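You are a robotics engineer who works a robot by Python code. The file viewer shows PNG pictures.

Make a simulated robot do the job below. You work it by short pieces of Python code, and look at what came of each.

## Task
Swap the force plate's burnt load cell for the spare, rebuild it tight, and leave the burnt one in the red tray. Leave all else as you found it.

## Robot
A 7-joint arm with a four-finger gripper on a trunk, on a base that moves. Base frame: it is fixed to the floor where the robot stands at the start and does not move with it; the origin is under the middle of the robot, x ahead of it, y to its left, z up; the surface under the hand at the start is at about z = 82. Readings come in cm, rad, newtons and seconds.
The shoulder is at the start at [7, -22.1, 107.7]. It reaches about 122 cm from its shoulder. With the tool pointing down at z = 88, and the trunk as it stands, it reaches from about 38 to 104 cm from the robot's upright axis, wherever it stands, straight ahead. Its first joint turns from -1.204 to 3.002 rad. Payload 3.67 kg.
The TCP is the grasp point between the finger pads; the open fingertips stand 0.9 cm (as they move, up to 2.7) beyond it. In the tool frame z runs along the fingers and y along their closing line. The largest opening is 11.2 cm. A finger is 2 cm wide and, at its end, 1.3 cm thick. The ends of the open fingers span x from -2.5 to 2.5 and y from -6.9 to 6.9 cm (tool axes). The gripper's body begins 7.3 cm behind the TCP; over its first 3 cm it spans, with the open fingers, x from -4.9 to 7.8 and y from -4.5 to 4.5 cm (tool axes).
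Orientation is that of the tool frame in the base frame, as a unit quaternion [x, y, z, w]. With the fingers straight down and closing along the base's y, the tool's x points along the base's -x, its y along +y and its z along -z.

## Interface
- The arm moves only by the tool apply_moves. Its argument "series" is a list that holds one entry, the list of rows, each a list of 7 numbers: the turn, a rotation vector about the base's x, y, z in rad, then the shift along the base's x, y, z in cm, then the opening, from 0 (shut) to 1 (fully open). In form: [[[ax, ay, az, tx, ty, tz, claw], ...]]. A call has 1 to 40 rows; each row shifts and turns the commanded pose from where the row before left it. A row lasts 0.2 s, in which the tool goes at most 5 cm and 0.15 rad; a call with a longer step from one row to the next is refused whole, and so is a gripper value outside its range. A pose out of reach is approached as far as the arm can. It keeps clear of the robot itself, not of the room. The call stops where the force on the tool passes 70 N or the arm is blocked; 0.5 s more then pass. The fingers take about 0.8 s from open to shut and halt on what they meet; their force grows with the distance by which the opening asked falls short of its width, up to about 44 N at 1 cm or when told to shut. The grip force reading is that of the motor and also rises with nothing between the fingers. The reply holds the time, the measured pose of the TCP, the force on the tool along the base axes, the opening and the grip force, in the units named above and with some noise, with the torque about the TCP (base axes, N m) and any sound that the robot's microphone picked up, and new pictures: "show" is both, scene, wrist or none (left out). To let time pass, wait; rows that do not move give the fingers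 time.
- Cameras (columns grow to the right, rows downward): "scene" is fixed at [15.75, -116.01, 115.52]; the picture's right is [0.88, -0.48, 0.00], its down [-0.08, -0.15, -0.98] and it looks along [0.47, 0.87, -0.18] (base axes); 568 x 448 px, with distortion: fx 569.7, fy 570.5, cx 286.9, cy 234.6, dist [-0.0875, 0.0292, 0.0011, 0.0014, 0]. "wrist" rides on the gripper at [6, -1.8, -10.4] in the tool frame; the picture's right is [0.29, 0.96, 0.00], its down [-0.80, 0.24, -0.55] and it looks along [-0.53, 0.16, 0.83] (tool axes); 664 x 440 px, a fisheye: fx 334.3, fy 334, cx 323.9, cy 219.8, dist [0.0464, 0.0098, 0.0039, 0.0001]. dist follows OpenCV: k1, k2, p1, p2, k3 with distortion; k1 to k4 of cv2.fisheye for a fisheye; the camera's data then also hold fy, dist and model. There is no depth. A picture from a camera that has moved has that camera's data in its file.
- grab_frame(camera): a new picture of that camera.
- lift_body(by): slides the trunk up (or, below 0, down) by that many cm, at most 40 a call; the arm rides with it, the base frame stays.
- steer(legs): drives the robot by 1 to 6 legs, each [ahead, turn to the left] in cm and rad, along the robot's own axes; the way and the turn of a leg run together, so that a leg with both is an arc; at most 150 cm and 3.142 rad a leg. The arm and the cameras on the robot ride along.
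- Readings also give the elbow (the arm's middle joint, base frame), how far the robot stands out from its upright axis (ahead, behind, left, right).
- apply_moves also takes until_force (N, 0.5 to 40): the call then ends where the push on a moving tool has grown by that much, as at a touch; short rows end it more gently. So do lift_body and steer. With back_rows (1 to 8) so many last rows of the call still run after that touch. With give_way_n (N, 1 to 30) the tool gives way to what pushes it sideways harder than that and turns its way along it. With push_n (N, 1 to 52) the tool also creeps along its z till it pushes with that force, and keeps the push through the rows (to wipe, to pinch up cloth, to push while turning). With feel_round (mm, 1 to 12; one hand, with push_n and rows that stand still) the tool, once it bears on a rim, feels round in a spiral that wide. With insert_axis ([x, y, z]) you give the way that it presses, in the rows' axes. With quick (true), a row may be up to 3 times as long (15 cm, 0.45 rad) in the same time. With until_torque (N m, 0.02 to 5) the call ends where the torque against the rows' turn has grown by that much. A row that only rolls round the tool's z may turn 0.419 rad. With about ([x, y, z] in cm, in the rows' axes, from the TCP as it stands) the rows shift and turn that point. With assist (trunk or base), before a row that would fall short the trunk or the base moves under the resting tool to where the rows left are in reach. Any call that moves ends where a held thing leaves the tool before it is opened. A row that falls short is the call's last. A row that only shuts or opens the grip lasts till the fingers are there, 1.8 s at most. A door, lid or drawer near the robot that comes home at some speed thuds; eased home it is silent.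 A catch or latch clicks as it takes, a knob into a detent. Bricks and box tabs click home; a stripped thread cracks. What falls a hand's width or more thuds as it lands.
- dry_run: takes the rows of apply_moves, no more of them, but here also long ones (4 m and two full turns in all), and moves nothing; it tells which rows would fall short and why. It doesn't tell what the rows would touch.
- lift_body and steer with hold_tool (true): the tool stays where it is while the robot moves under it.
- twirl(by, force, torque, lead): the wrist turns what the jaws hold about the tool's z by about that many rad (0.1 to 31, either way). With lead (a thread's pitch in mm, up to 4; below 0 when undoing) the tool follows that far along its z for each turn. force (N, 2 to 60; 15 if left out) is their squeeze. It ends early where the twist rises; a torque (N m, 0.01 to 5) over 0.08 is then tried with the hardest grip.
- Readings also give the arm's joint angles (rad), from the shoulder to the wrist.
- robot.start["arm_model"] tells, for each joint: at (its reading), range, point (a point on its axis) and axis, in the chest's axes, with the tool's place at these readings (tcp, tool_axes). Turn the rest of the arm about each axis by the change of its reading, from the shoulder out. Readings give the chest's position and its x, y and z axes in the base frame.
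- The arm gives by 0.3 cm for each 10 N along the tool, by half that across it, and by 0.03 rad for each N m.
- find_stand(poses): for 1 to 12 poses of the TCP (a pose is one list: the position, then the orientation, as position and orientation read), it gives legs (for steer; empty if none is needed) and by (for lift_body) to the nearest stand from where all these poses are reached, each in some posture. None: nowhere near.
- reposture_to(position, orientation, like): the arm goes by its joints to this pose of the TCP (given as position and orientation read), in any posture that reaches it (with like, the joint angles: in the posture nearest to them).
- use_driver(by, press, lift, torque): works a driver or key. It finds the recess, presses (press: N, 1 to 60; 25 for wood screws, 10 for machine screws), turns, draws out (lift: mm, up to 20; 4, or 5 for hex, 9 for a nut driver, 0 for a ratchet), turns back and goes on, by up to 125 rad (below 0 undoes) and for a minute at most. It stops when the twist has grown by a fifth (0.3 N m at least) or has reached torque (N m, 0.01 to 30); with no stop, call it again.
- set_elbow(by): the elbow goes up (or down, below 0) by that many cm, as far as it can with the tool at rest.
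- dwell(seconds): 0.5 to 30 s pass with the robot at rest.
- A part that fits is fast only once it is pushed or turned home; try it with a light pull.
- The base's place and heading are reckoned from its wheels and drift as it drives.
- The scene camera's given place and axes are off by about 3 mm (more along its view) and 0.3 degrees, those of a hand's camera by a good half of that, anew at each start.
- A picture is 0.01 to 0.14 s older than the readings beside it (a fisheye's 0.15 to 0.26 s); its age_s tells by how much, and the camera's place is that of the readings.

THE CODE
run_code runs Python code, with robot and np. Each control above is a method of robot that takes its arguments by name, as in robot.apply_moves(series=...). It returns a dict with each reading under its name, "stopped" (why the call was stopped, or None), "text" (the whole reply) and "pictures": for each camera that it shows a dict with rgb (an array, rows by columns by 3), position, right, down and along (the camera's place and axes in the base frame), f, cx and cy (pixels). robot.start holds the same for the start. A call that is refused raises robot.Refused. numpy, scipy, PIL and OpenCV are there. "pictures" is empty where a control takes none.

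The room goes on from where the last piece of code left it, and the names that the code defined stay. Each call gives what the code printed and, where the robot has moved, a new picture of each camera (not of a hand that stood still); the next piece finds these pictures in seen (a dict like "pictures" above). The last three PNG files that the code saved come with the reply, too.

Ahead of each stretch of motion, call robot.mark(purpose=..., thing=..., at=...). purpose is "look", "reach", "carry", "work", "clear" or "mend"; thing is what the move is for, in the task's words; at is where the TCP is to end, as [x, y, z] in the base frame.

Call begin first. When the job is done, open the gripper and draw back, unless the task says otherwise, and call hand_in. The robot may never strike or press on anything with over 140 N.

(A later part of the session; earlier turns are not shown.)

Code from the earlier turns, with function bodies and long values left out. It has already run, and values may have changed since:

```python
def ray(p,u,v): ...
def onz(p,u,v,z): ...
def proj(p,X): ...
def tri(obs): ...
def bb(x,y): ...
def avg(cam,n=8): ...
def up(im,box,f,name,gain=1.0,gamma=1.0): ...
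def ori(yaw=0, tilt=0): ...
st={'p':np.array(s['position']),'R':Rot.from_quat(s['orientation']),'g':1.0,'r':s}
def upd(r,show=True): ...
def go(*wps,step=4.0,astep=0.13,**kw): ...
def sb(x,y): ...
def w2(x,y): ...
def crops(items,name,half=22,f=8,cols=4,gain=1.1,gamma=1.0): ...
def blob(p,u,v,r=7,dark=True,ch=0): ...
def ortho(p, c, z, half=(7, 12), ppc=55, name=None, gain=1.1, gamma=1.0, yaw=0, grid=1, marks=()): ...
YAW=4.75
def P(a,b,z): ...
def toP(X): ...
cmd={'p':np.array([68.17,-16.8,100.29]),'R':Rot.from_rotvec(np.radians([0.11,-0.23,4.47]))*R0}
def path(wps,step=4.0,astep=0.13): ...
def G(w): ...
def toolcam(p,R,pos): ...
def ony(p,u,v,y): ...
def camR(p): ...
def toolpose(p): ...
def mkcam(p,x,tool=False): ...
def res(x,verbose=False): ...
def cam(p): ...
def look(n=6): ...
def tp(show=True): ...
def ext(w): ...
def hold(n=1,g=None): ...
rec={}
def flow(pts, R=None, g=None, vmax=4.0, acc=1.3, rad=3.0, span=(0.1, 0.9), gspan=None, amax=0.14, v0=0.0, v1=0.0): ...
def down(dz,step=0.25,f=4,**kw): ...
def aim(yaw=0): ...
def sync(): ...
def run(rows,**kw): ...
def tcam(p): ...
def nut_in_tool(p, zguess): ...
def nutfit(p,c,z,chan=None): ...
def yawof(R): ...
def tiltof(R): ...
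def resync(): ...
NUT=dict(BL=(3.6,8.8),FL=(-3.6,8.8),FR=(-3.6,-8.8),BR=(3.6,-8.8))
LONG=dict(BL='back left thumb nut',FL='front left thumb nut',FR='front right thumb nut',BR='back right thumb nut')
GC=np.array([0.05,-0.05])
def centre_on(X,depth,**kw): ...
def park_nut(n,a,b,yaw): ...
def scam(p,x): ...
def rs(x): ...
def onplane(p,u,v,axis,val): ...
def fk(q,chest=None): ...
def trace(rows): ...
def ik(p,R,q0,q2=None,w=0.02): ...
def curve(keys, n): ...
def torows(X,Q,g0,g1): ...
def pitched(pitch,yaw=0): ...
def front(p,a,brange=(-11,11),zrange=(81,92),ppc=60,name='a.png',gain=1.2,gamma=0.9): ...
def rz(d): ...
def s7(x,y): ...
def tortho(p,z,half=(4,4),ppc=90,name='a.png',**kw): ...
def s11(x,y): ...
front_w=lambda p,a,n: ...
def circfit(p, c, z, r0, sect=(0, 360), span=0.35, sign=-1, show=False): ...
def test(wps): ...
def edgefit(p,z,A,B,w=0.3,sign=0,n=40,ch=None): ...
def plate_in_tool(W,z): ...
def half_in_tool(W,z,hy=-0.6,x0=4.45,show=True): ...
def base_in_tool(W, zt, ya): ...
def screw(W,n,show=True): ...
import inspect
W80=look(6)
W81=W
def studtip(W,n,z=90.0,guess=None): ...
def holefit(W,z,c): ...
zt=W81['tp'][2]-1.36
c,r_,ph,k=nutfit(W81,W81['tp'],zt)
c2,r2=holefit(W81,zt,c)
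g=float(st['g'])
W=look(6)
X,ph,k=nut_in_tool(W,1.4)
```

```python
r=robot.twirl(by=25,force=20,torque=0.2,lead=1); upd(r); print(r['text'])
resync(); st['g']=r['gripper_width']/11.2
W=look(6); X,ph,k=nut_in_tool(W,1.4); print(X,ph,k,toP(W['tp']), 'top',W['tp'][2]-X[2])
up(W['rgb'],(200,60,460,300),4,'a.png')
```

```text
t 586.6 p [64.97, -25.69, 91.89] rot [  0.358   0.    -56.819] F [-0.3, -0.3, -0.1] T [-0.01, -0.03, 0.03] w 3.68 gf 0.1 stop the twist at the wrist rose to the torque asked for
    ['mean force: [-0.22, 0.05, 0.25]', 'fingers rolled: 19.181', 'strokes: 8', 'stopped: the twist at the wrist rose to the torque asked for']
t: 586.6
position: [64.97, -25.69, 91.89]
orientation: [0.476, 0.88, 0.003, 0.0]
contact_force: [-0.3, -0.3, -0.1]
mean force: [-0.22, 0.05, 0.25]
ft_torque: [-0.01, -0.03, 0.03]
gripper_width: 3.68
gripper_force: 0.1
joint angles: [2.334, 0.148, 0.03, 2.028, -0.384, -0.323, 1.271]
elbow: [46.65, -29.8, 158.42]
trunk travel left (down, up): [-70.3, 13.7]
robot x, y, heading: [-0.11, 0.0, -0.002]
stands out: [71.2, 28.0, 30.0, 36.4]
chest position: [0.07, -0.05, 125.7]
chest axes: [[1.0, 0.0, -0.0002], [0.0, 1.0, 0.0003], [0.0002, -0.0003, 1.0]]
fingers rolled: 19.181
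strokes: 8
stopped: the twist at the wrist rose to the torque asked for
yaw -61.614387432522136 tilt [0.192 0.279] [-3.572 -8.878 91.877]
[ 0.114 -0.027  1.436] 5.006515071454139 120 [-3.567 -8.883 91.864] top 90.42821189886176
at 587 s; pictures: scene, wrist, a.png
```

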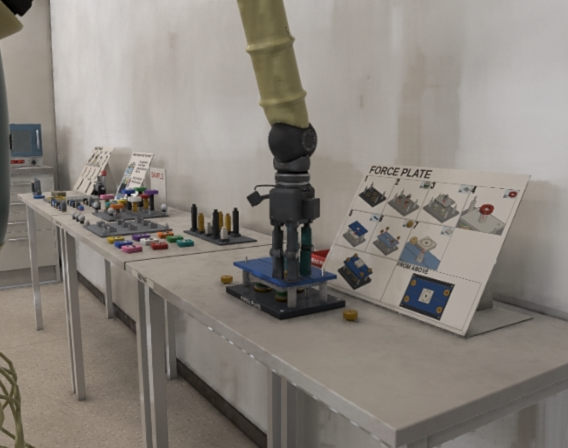

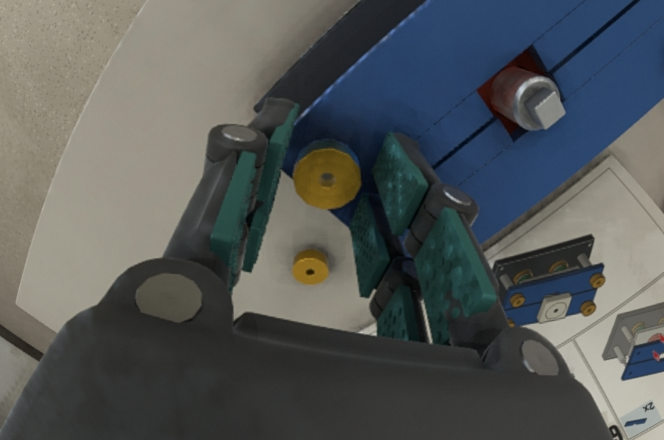

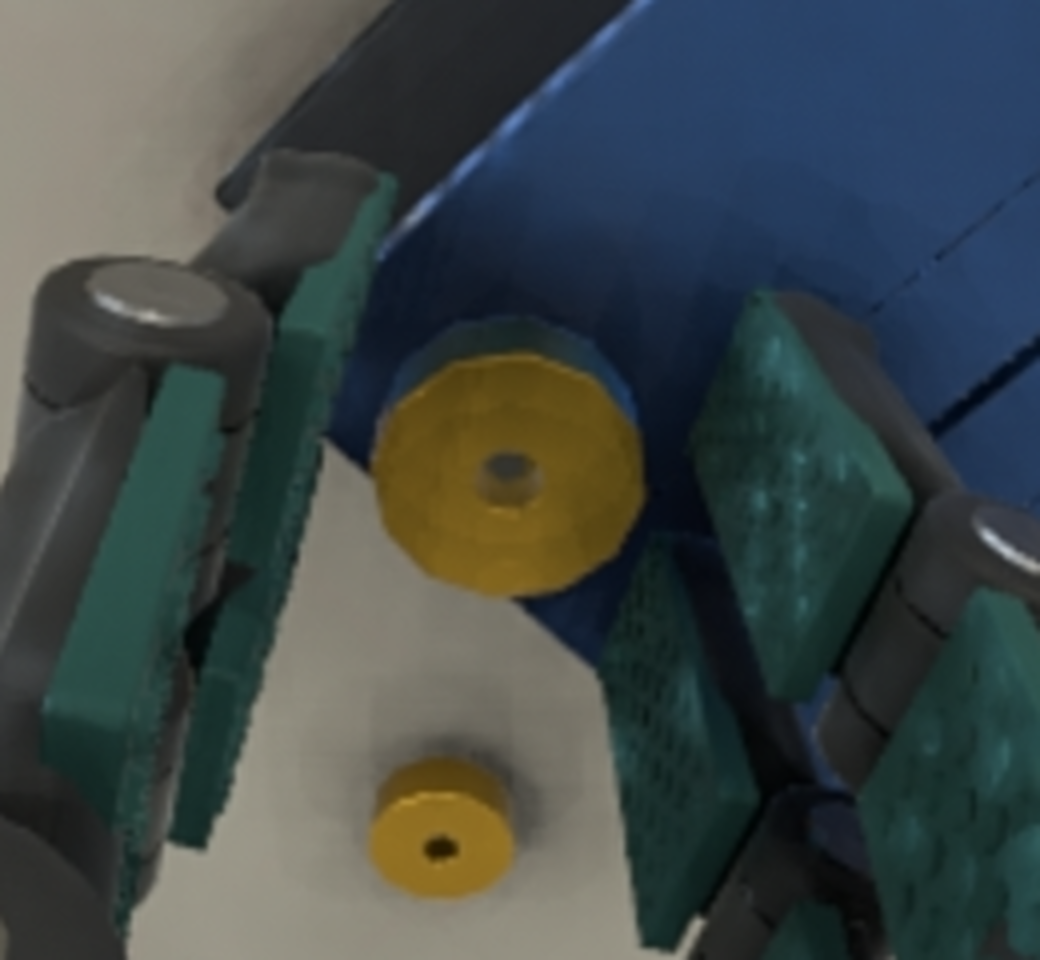

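```python
rec['FR_done']=dict(p=cmd['p'].copy(),W=W)
robot.mark(purpose='reach',thing=LONG['BR'],at=[float(x) for x in P(3.35,-17.35,85.2)])
a0,b0,_=toP(cmd['p'])
r=run(flow([P(a0,b0,95.0),P(3.35,-17.35,94.6),P(3.35,-17.35,87.2)],R=aim(52),g=G(3.7),rad=3.0,span=(0.08,0.88)))
W=look(6); X,ph,k=nut_in_tool(W,3.35); print(X,ph,k, r['joint_angles'] if 'joint_angles' in r else '')
tortho(W,X[2],name='a.png',marks=[(X[0],X[1],1.4),(GC[0],GC[1],0.1)])
```

```text
t 590.9 p [72.58, -33.52, 87.34] rot [ 0.119  0.358 56.462] F [-0.5, 0.5, -0.2] T [-0.02, 0.01, 0.04] w 3.68 gf 0.1 stop None
    ["joints allow a turn about the tool's z of: [5.061, -2.793]"]
    plate axes [  3.358 -17.308  87.34 ] off cmd [0.005 0.043 0.14 ] [-0.063  0.357 -0.288]
[ 0.13  -0.201  3.293] 14.078565083059072 120
at 591 s; pictures: scene, wrist, a.png
```

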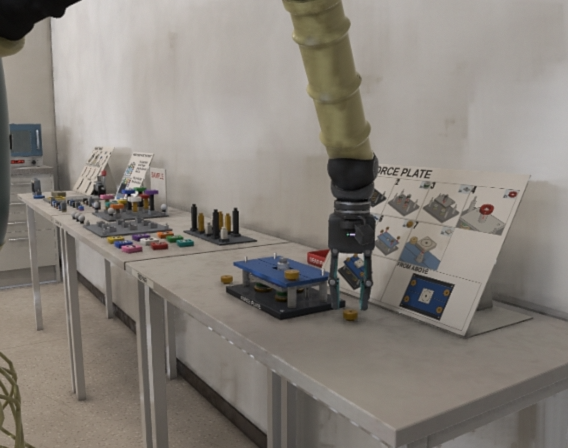

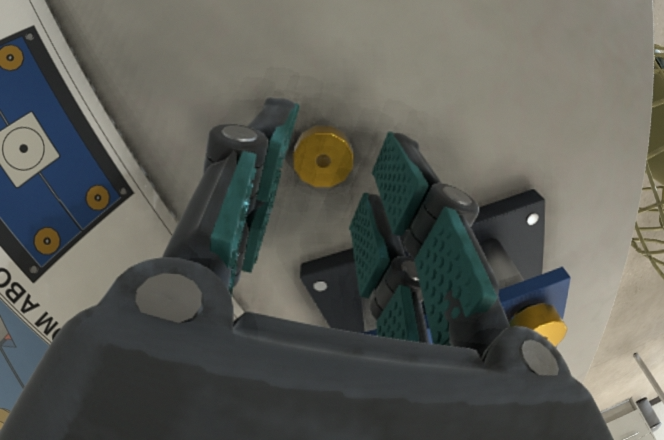

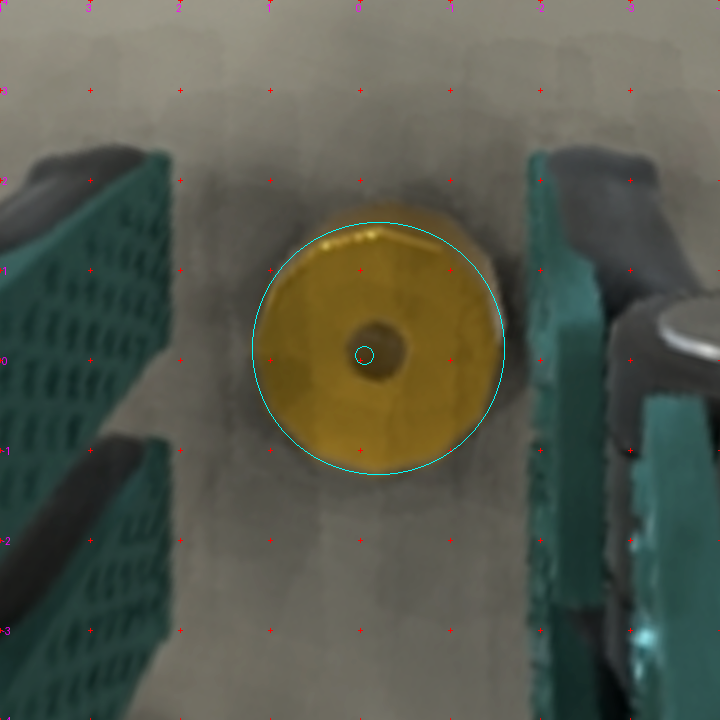

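```python
d=cmd['R'].apply([0.1-GC[0],-0.17-GC[1],0]); tgt=cmd['p']+d; tgt[2]=85.22
r=run(flow([tgt],vmax=1.2)+hold(1,G(1.5)))
W=look(4); X,ph,k=nut_in_tool(W,1.4); print(X,ph,k)
assert 2.25<r['gripper_width']<2.6 and np.hypot(X[0]-GC[0],X[1]-GC[1])<0.25
robot.mark(purpose='carry',thing=LONG['BR'],at=[float(x) for x in P(3.6,-8.8,92.1)])
a0,b0,_=toP(cmd['p'])
r=run(flow([P(a0,b0,94.3),P(3.65,-8.85,93.8)],rad=4))
W=look(6); W82=W; X,ph,k=nut_in_tool(W,1.4); print(X,ph,k,toP(W['tp']))
ortho(W,P(0,-8.8,0),90.38,half=(8,4),ppc=70,name='a.png',yaw=YAW)
zt=W['tp'][2]-1.38
c,r_,ph,k=nutfit(W,W['tp'],zt); print('nut',toP(c),r_,ph,k)
c2,r2=holefit(W,zt,c); print('hole',toP(c2),r2)
c3,r_,ph,k=nutfit(W,P(-3.6,-8.8,0),90.38); print('FR nut',toP(c3),r_,ph,k)
for n in ['FR','BR']: print(n,screw(W,n))
```

```text
t 592.4 p [72.5, -33.74, 85.3] rot [ 0.119  0.358 56.974] F [0.5, 0.1, -0.2] T [-0.04, -0.02, -0.01] w 2.44 gf 37.7 stop None
    ["joints allow a turn about the tool's z of: [5.061, -2.793]"]
    plate axes [  3.26 -17.52  85.3 ] off cmd [-0.148 -0.069  0.08 ] [-0.063  0.357  0.224]
[ 0.157 -0.071  1.295] 11.225604328605058 120
t 594.1 p [72.11, -25.17, 93.87] rot [ 0.     0.239 56.873] F [0.3, 0.2, -0.1] T [0.0, -0.01, -0.02] w 2.44 gf 37.4 stop None
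    ["joints allow a turn about the tool's z of: [4.712, -2.793]"]
    plate axes [ 3.581 -8.947 93.87 ] off cmd [-0.06  -0.103  0.07 ] [-0.109  0.202  0.123]
[ 0.093 -0.043  1.458] 13.22282253206189 120 [ 3.66  -9.01  93.875]
nut [ 3.621 -9.148 92.495] 1.3447088484095944 8.735760054067232 120
hole [ 3.632 -9.112 92.495] 0.32229297088247744
FR nut [-3.579 -8.608 90.38 ] 1.3556903938759213 -6.380705317449582 120
FR (array([ -6.979, -10.224,  83.3  ]), np.float64(0.4224204701153745))
BR (array([  6.517, -10.082,  83.3  ]), np.float64(0.26833567983300693))
at 594 s; pictures: scene, wrist, a.png
```

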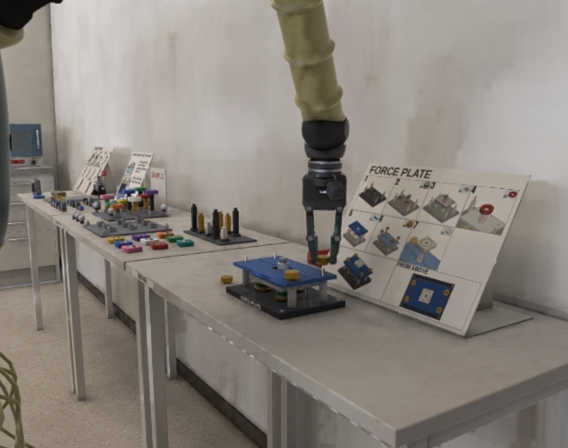

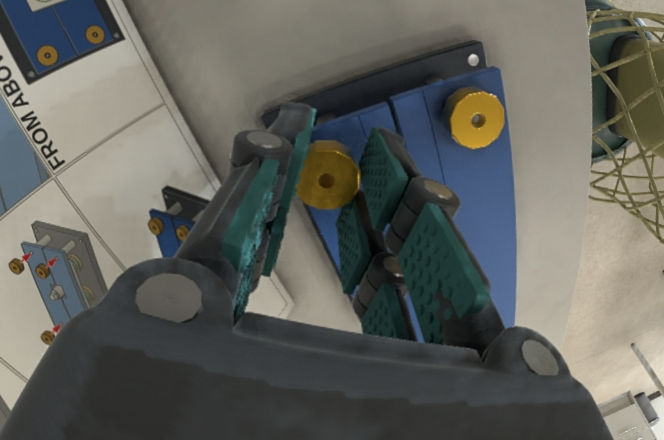

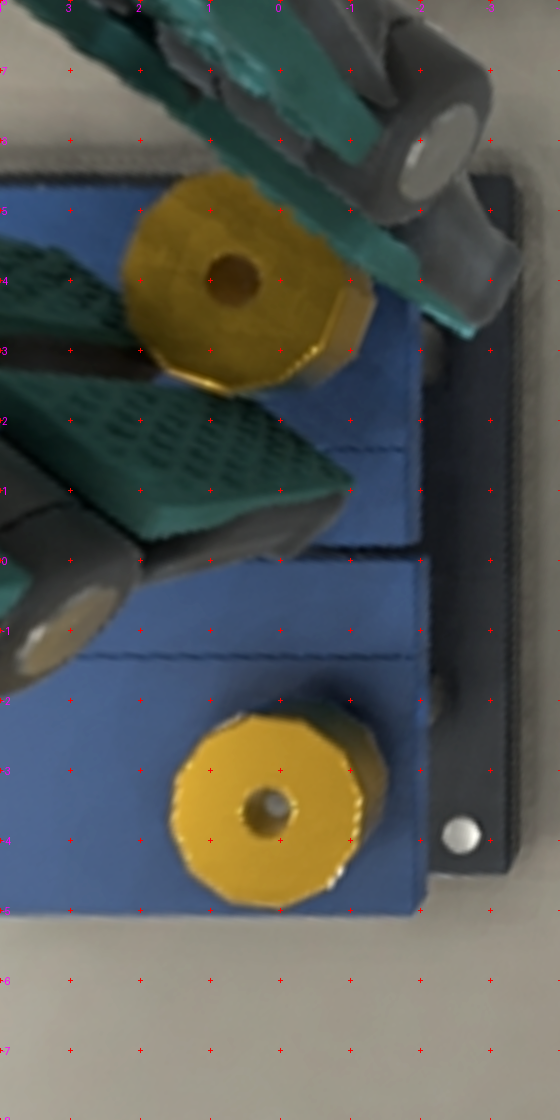

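```python
def rel(W,n,m,zm=90.38,show=True):
    # offset (plate axes) from the held nut to stud n, by the tight nut m
    zt=W['tp'][2]-1.40
    c,r_,ph,k=nutfit(W,W['tp'],zt); c2,r2=holefit(W,zt,c)
    c3,r3,ph3,k3=nutfit(W,P(*NUT[m],0),zm); c3,r3,ph3,k3=nutfit(W,c3,zm)
    held=0.5*(toP(c)+toP(c2)); s=toP(c3)[:2]+np.array(NUT[n])-np.array(NUT[m])
    print('held',toP(c),toP(c2),round(r_,3),'ref',toP(c3),round(r3,3),'offset',s-held[:2]); return s-held[:2]
o=rel(W82,'BR','FR')
a0,b0,_=toP(cmd['p'])
r=run(flow([P(a0+o[0],b0+o[1]*0.9,93.5)],vmax=0.6))
W=look(6); o=rel(W,'BR','FR'); print(toP(W['tp']))
```

```text
held [ 3.625 -9.137 92.475] [ 3.636 -9.103 92.475] 1.346 ref [-3.579 -8.608 90.38 ] 1.355 offset [-0.009  0.512]
t 595.0 p [72.21, -24.64, 93.54] rot [ 0.119  0.    56.873] F [-0.9, -0.4, -0.2] T [0.0, -0.03, -0.01] w 2.44 gf 37.6 stop None
    ["joints allow a turn about the tool's z of: [4.712, -2.967]"]
    plate axes [ 3.725 -8.427 93.54 ] off cmd [ 0.087 -0.031  0.04 ] [0.101 0.054 0.123]
held [ 3.629 -8.546 91.978] [ 3.64  -8.51  91.978] 1.349 ref [-3.478 -8.941 90.38 ] 1.335 offset [ 0.088 -0.413]
[ 3.666 -8.417 93.378]
at 595 s; pictures: scene, wrist
```

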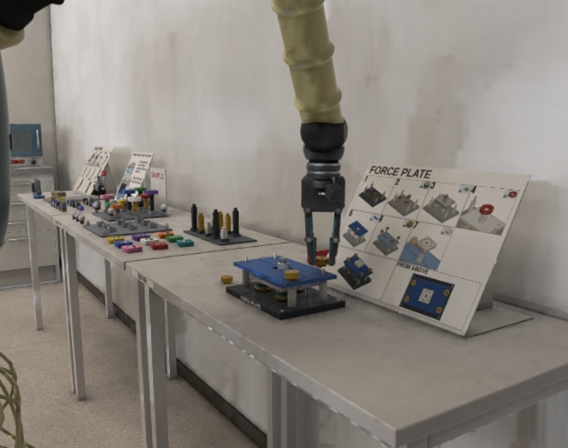

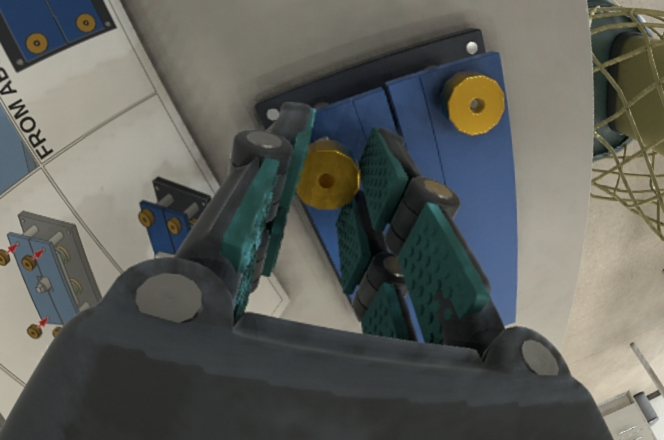

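```python
W=look(6); o=rel(W,'BR','FR'); print(toP(W['tp']), W['raw'].get('age_s'))
for i in range(3):
    W=look(1); o=rel(W,'BR','FR'); print(toP(W['tp']), W['raw'].get('age_s'))
up(W82['rgb'],(230,20,530,240),4,'a.png'); up(W['rgb'],(230,20,530,240),4,'b.png')
```

```text
held [ 3.628 -8.544 91.978] [ 3.64  -8.51  91.978] 1.347 ref [-3.479 -8.941 90.38 ] 1.336 offset [ 0.087 -0.414]
[ 3.666 -8.417 93.378] 0.202
held [ 3.628 -8.546 91.978] [ 3.638 -8.51  91.978] 1.348 ref [-3.478 -8.941 90.38 ] 1.336 offset [ 0.089 -0.413]
[ 3.666 -8.417 93.378] 0.202
held [ 3.628 -8.544 91.978] [ 3.639 -8.509 91.978] 1.347 ref [-3.479 -8.941 90.38 ] 1.335 offset [ 0.088 -0.415]
[ 3.666 -8.417 93.378] 0.202
held [ 3.629 -8.548 91.978] [ 3.641 -8.51  91.978] 1.35 ref [-3.479 -8.941 90.38 ] 1.336 offset [ 0.086 -0.412]
[ 3.666 -8.417 93.378] 0.202
at 595 s; pictures: a.png, b.png
```

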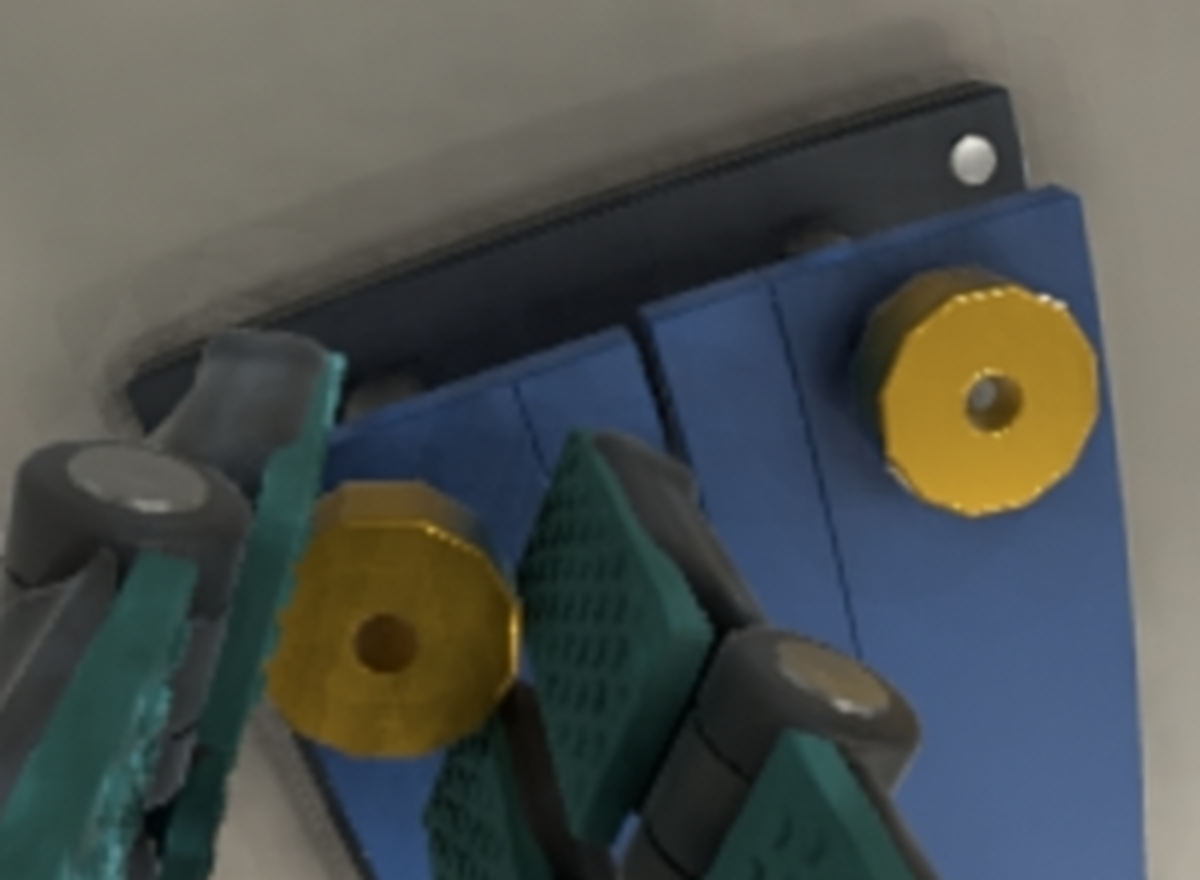

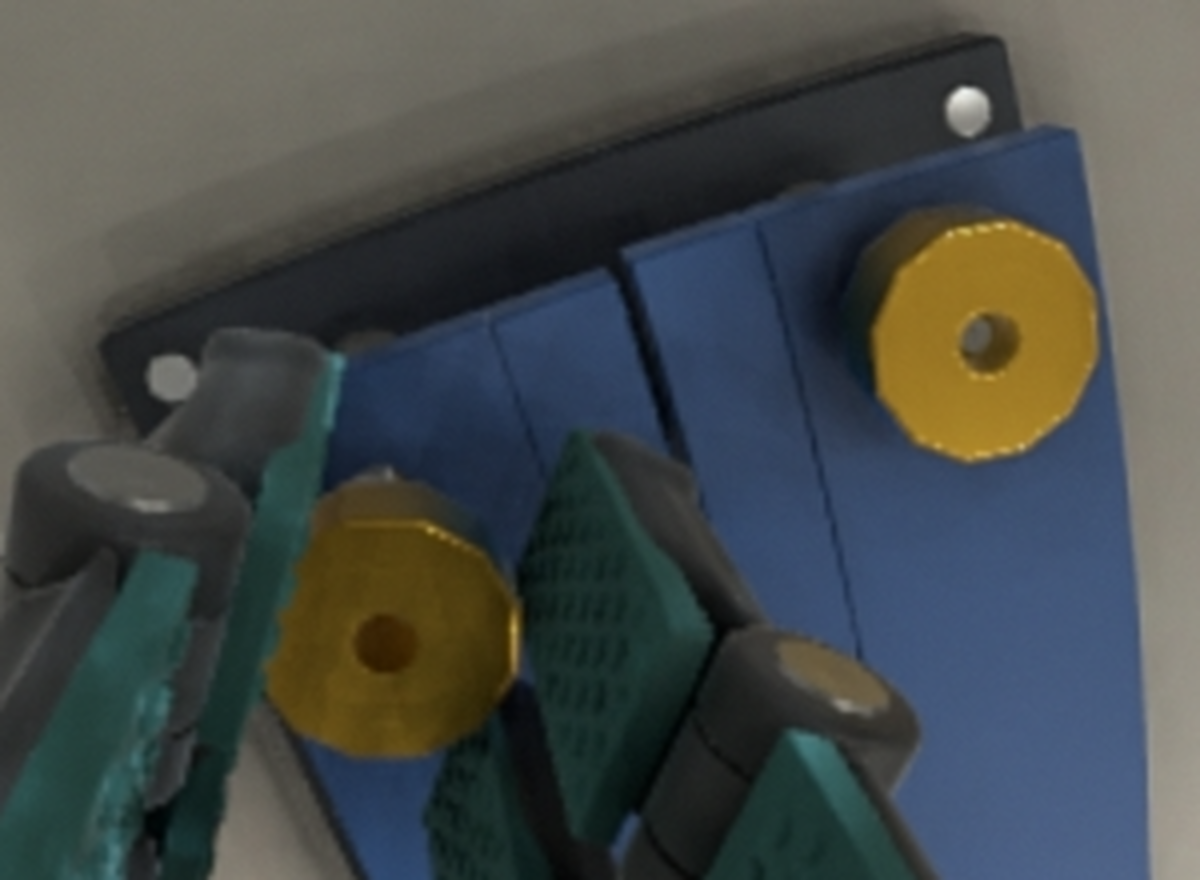

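```python
a0,b0,z0=toP(cmd['p']); print(a0,b0,z0)
a1,b1=a0+0.06,b0-0.44
r=go((P(a1,b1,93.35),None,None,0.3),(P(a1,b1,91.8),None,None,0.16),until_force=5)
W=look(4); o=rel(W,'BR','FR'); print(toP(W['tp']))
up(W['rgb'],(230,20,530,240),4,'b.png')
```

```text
3.640703315411159 -8.389209684745701 93.5
t 597.7 p [72.17, -25.17, 92.24] rot [ 0.     0.119 56.718] F [1.1, -3.0, -1.8] T [-0.06, -0.01, -0.03] w 2.44 gf 37.5 stop stopped in row 11: the force on the tool changed by as much as was asked; the commanded pose now lies on the row's line, as far along as the tool got
    ["joints allow a turn about the tool's z of: [4.712, -2.967]", "stopped in row 11: the force on the tool changed by as much as was asked; the commanded pose now lies on the row's line, as far along as the tool got"]
    plate axes [ 3.641 -8.952 92.24 ] off cmd [-0.049 -0.128  0.   ] [-0.054  0.101 -0.032]
held [ 3.652 -9.265 90.697] [ 3.666 -9.243 90.697] 1.345 ref [-3.446 -9.212 90.38 ] 1.335 offset [0.095 0.042]
[ 3.7   -9.133 92.097]
at 598 s; pictures: scene, wrist, b.png
```

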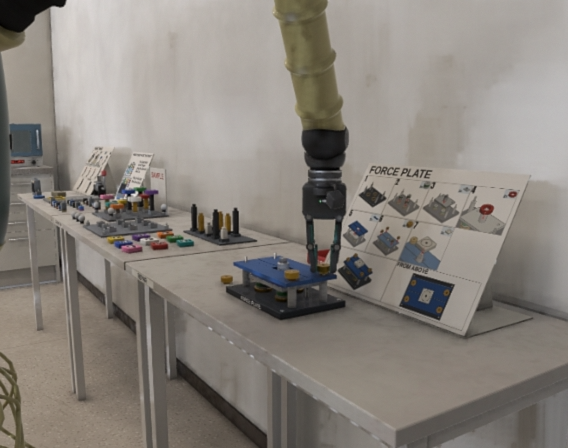

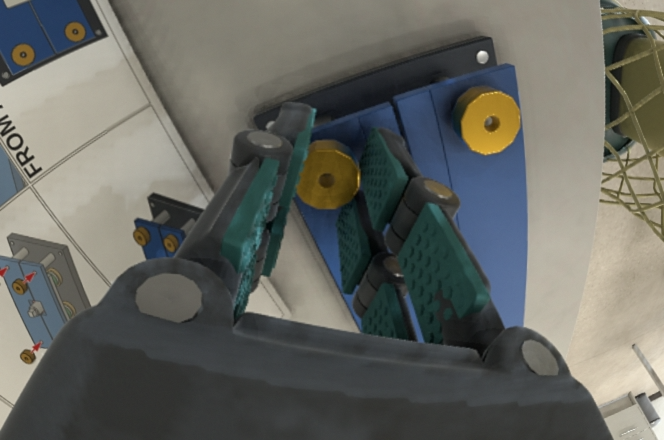

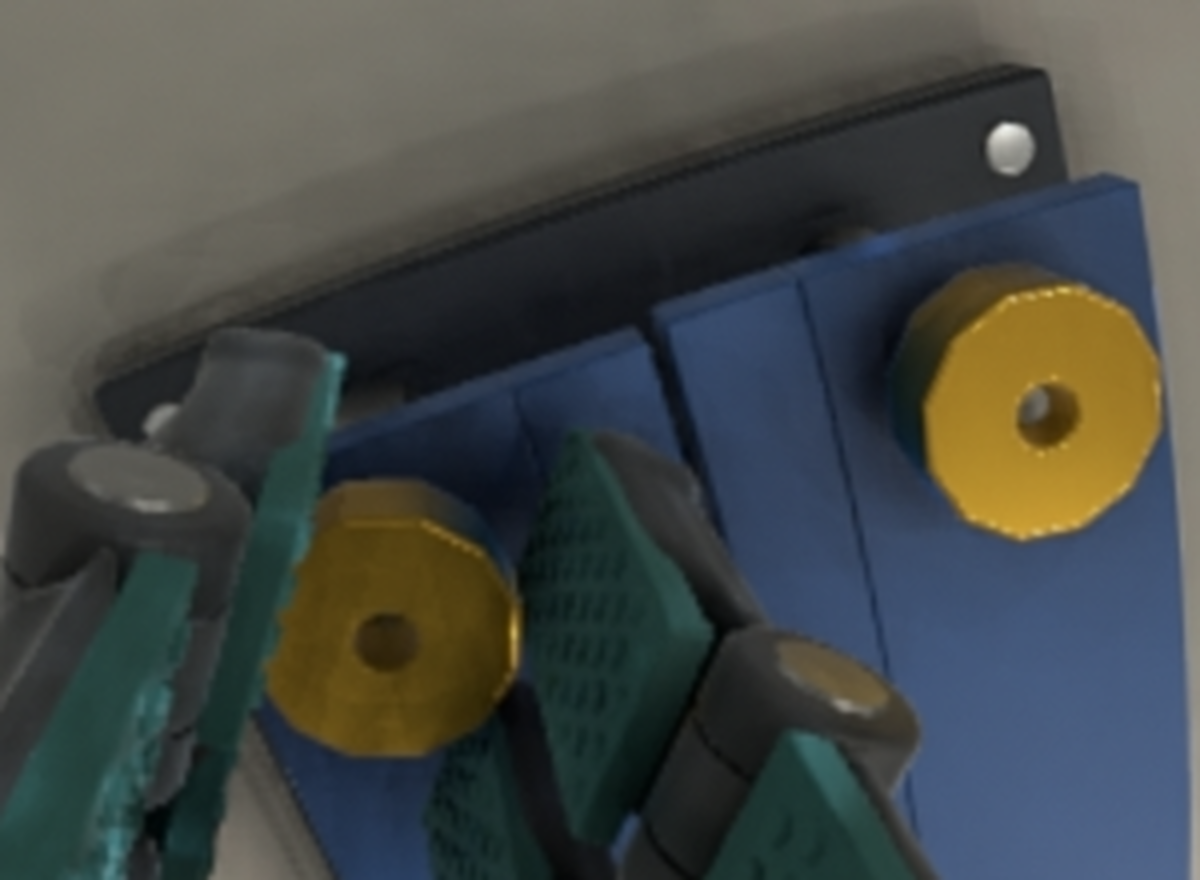

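```python
robot.mark(purpose='work',thing=LONG['BR'],at=[float(x) for x in P(3.65,-8.9,91.85)])
r=robot.twirl(by=25,force=20,torque=0.2,lead=1); upd(r); print([l for l in r['text'].split('\n') if l.startswith('joint ang')])
resync(); st['g']=r['gripper_width']/11.2
W=look(6); X,ph,k=nut_in_tool(W,1.4); print(X,ph,k,toP(W['tp']), 'top',W['tp'][2]-X[2])
up(W['rgb'],(200,60,460,300),4,'a.png')
```

```text
t 666.1 p [72.26, -25.16, 91.78] rot [   0.404    0.539 -110.935] F [0.1, -0.2, -0.4] T [0.0, 0.0, 0.03] w 3.69 gf 0.1 stop the twist at the wrist rose to the torque asked for
    ['mean force: [-0.1, 0.02, -0.06]', 'fingers rolled: 19.478', 'strokes: 8', 'stopped: the twist at the wrist rose to the torque asked for']
['joint angles: [2.271, 0.019, -0.047, 1.847, 0.077, -0.424, 1.82]']
yaw -115.6155830551107 tilt [0.09  0.466] [ 3.624 -8.955 91.85 ]
[ 0.087 -0.059  1.535] -11.298070353236312 120 [ 3.517 -8.96  91.919] top 90.38418722917572
at 666 s; pictures: scene, wrist, a.png
```

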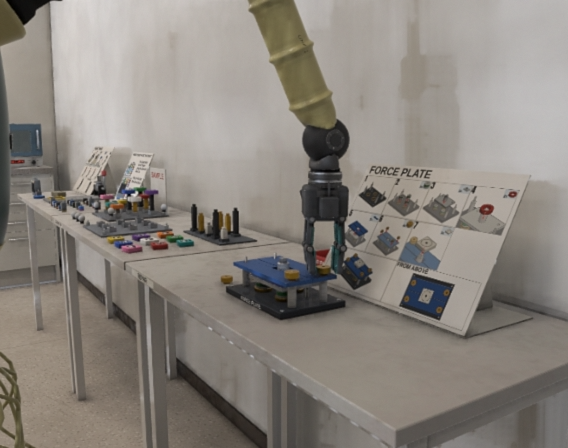

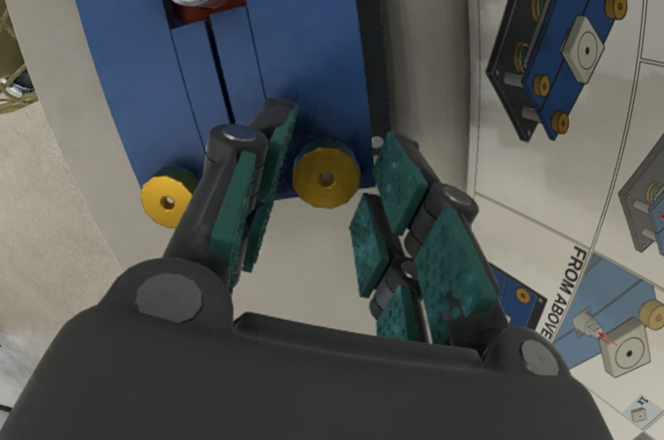

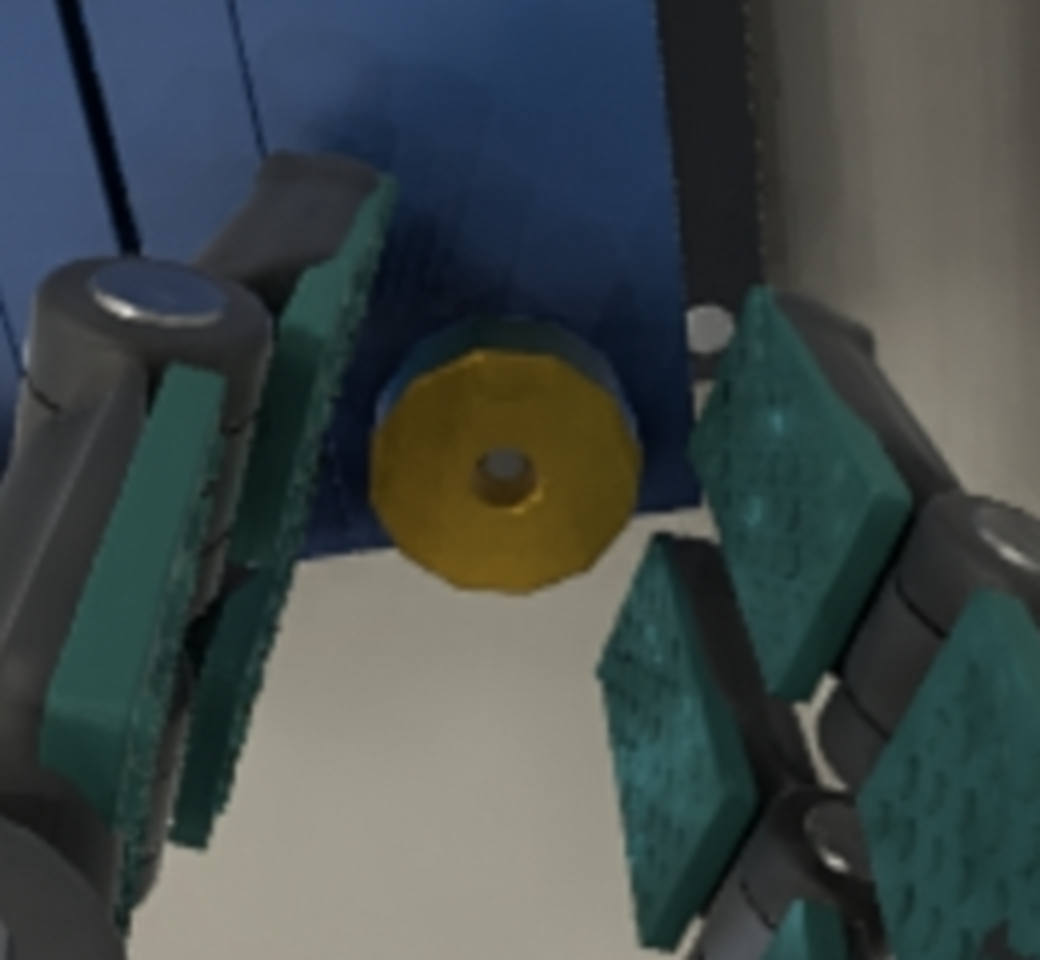

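```python
src=inspect.getsource(flow).replace('def flow(pts,','def flowt(pts,turn,').replace("rv=(Rb*Ra.inv()).as_rotvec();","rv=np.array([0,0,np.radians(turn)]);")
exec(src)
def flowy(pts,yaw,**kw):
    # like flow, but turns the long way if need be, and ends upright
    turn=yaw-yawof(cmd['R']); rows=np.array(flowt(pts,turn,**kw))
    Rend=rz(turn)*cmd['R']; e=(aim(yaw)*Rend.inv()).as_rotvec(); rows[-3:,:3]+=e/3
    return [[float(x) for x in w] for w in rows]
robot.mark(purpose='reach',thing=LONG['FL'],at=[float(x) for x in P(-3.6,17.5,85.2)])
a0,b0,_=toP(cmd['p'])
rows=flowy([P(a0,b0,95.6),P(-3.6,17.5,95.2),P(-3.6,17.5,87.2)],75,g=G(3.7),rad=3.0,span=(0.06,0.94),amax=0.145)+hold(1,G(3.7))
print(len(rows)); d=robot.dry_run(series=[rows]); print(d['text'][:400])
```

```text
28
every row is in reach
at 666 s; pictures: scene, wrist
```

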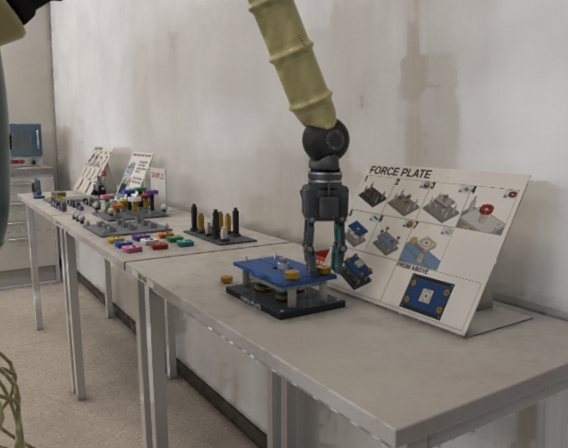

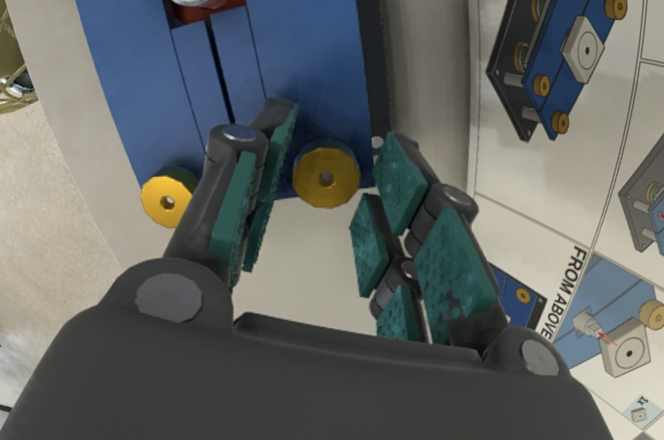

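```python
r=run(rows); print([l for l in r['text'].split('\n') if l.startswith('joint ang')])
W=look(6); W83=W; X,ph,k=nut_in_tool(W,3.35); print(X,ph,k,toP(W['tp']))
tortho(W,X[2],name='a.png',marks=[(X[0],X[1],1.4),(GC[0],GC[1],0.1)])
```

```text
t 672.0 p [62.8, 0.76, 87.35] rot [ 0.     0.124 79.699] F [0.0, -0.5, -0.6] T [-0.04, -0.01, -0.03] w 3.69 gf 0.1 stop None
    ["joints allow a turn about the tool's z of: [2.967, -2.967]"]
    plate axes [-3.549 17.665 87.35 ] off cmd [0.037 0.168 0.15 ] [-0.072  0.074 -0.051]
['joint angles: [2.115, 0.063, 0.538, 1.946, -1.134, -0.543, -0.066]']
[ 0.221 -0.072  3.596] 11.298462642300578 120 [-3.594 17.801 87.281]
at 672 s; pictures: scene, wrist, a.png
```

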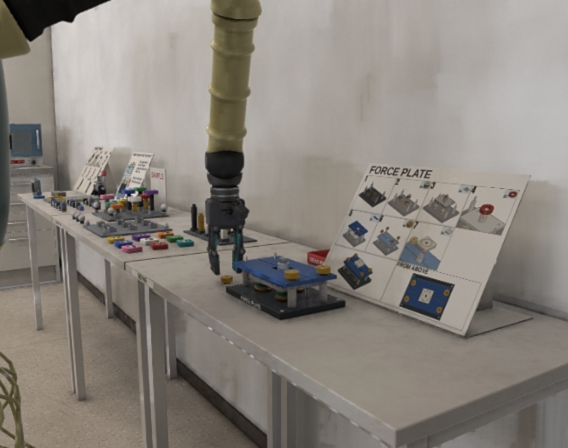

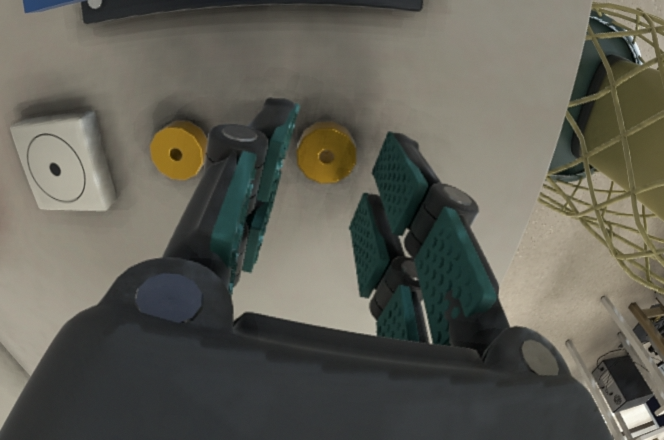

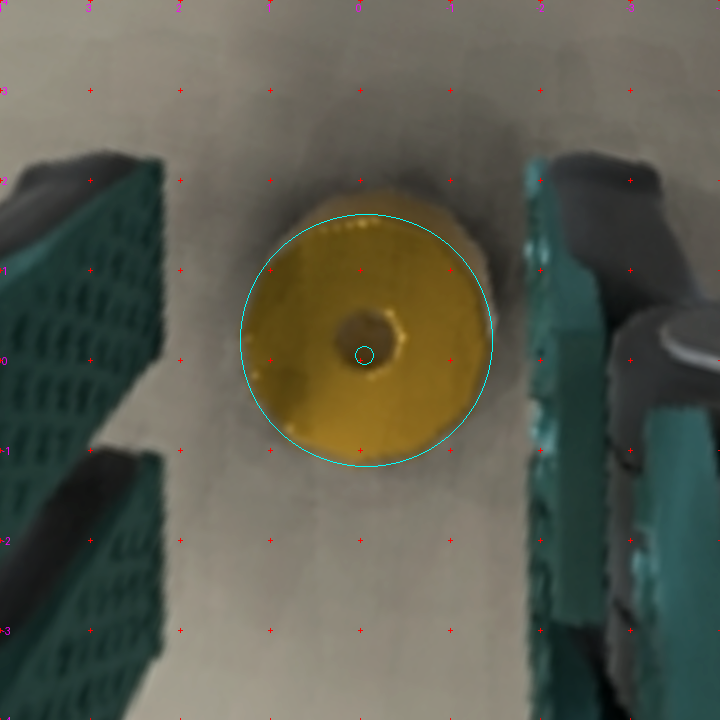

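```python
d=cmd['R'].apply([0.23-GC[0],-0.08-GC[1],0]); tgt=cmd['p']+d; tgt[2]=85.15
r=run(flow([tgt],vmax=1.2)+hold(1,G(1.5)))
W=look(4); X,ph,k=nut_in_tool(W,1.4); print(X,ph,k)
assert 2.25<r['gripper_width']<2.6 and np.hypot(X[0]-GC[0],X[1]-GC[1])<0.25
robot.mark(purpose='carry',thing=LONG['FL'],at=[float(x) for x in P(-3.6,8.8,92.1)])
a0,b0,_=toP(cmd['p'])
r=run(flow([P(a0,b0,94.3),P(-3.55,8.8,93.7)],rad=4)+hold(1))
W=look(6); W84=W; X,ph,k=nut_in_tool(W,1.4); print(X,ph,k,toP(W['tp']))
zt=W['tp'][2]-1.40
c,r_,ph,k=nutfit(W,W['tp'],zt); print('nut',toP(c),r_,ph,k)
c2,r2=holefit(W,zt,c); print('hole',toP(c2),r2)
ortho(W,P(0,6,0),90.0,half=(8,8),ppc=60,name='a.png',yaw=YAW)
ortho(W,P(3.6,8.8,0),90.0,half=(1.2,1.2),ppc=250,name='b.png',yaw=YAW,grid=0.5)
```

```text
t 673.4 p [62.85, 0.47, 85.19] rot [ 0.124  0.124 79.611] F [0.4, -1.1, -0.6] T [0.01, -0.02, -0.03] w 2.4 gf 36.1 stop None
    ["joints allow a turn about the tool's z of: [3.142, -2.967]"]
    plate axes [-3.524 17.371 85.19 ] off cmd [0.089 0.061 0.04 ] [ 0.016  0.148 -0.139]
[ 0.102 -0.059  1.368] 2.233574462000597 113
t 675.3 p [63.57, -8.0, 93.7] rot [ 0.     0.124 79.611] F [0.0, 0.0, -0.2] T [0.0, -0.03, 0.02] w 2.4 gf 35.5 stop None
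    ["joints allow a turn about the tool's z of: [3.665, -2.793]"]
    plate axes [-3.507  8.871 93.7  ] off cmd [0.037 0.074 0.   ] [-0.072  0.074 -0.139]
[ 0.104 -0.054  1.364] 4.621594818257396 120 [-3.477  8.665 93.643]
nut [-3.464  8.565 92.243] 1.3530401969139234 9.487174093106532 120
hole [-3.459  8.583 92.243] 0.3245052095147965
at 675 s; pictures: scene, wrist, a.png, b.png
```

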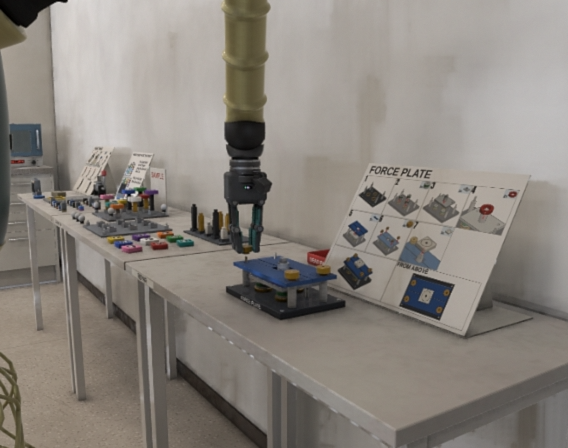

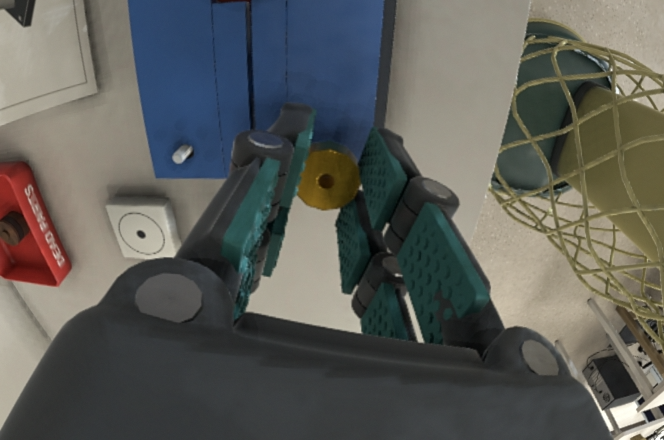

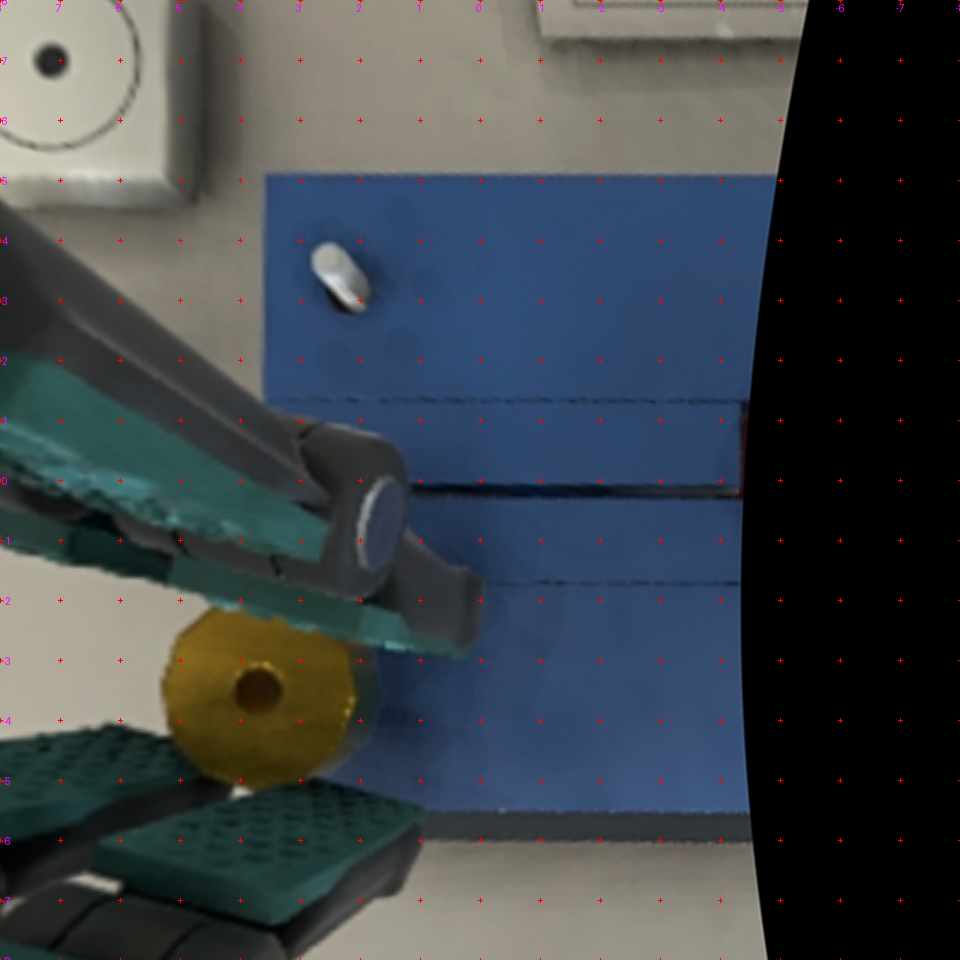

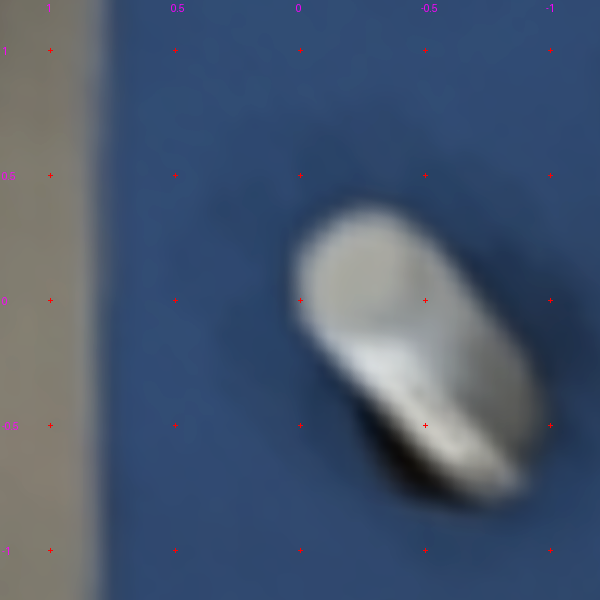

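```python
a0,b0,z0=toP(cmd['p']); a1,b1=a0-0.03,b0
r=go((P(a1,b1,93.35),None,None,0.35),(P(a1,b1,91.8),None,None,0.16),until_force=5)
W=look(4); X,ph,k=nut_in_tool(W,1.4); print(X,ph,k,toP(W['tp']))
up(W['rgb'],(200,60,460,300),4,'a.png')
```

```text
t 678.1 p [63.72, -8.22, 92.22] rot [-0.249  0.124 79.699] F [1.4, -1.1, -1.9] T [-0.03, -0.1, 0.01] w 2.4 gf 35.7 stop stopped in row 12: the force on the tool changed by as much as was asked; the commanded pose now lies on the row's line, as far along as the tool got
    ["joints allow a turn about the tool's z of: [3.84, -2.967]", "stopped in row 12: the force on the tool changed by as much as was asked; the commanded pose now lies on the row's line, as far along as the tool got"]
    plate axes [-3.376  8.639 92.22 ] off cmd [ 0.216 -0.143  0.   ] [-0.248 -0.073 -0.051]
[ 0.051 -0.048  1.483] 2.239123998360256 120 [-3.314  8.821 92.171]
at 678 s; pictures: scene, wrist, a.png
```

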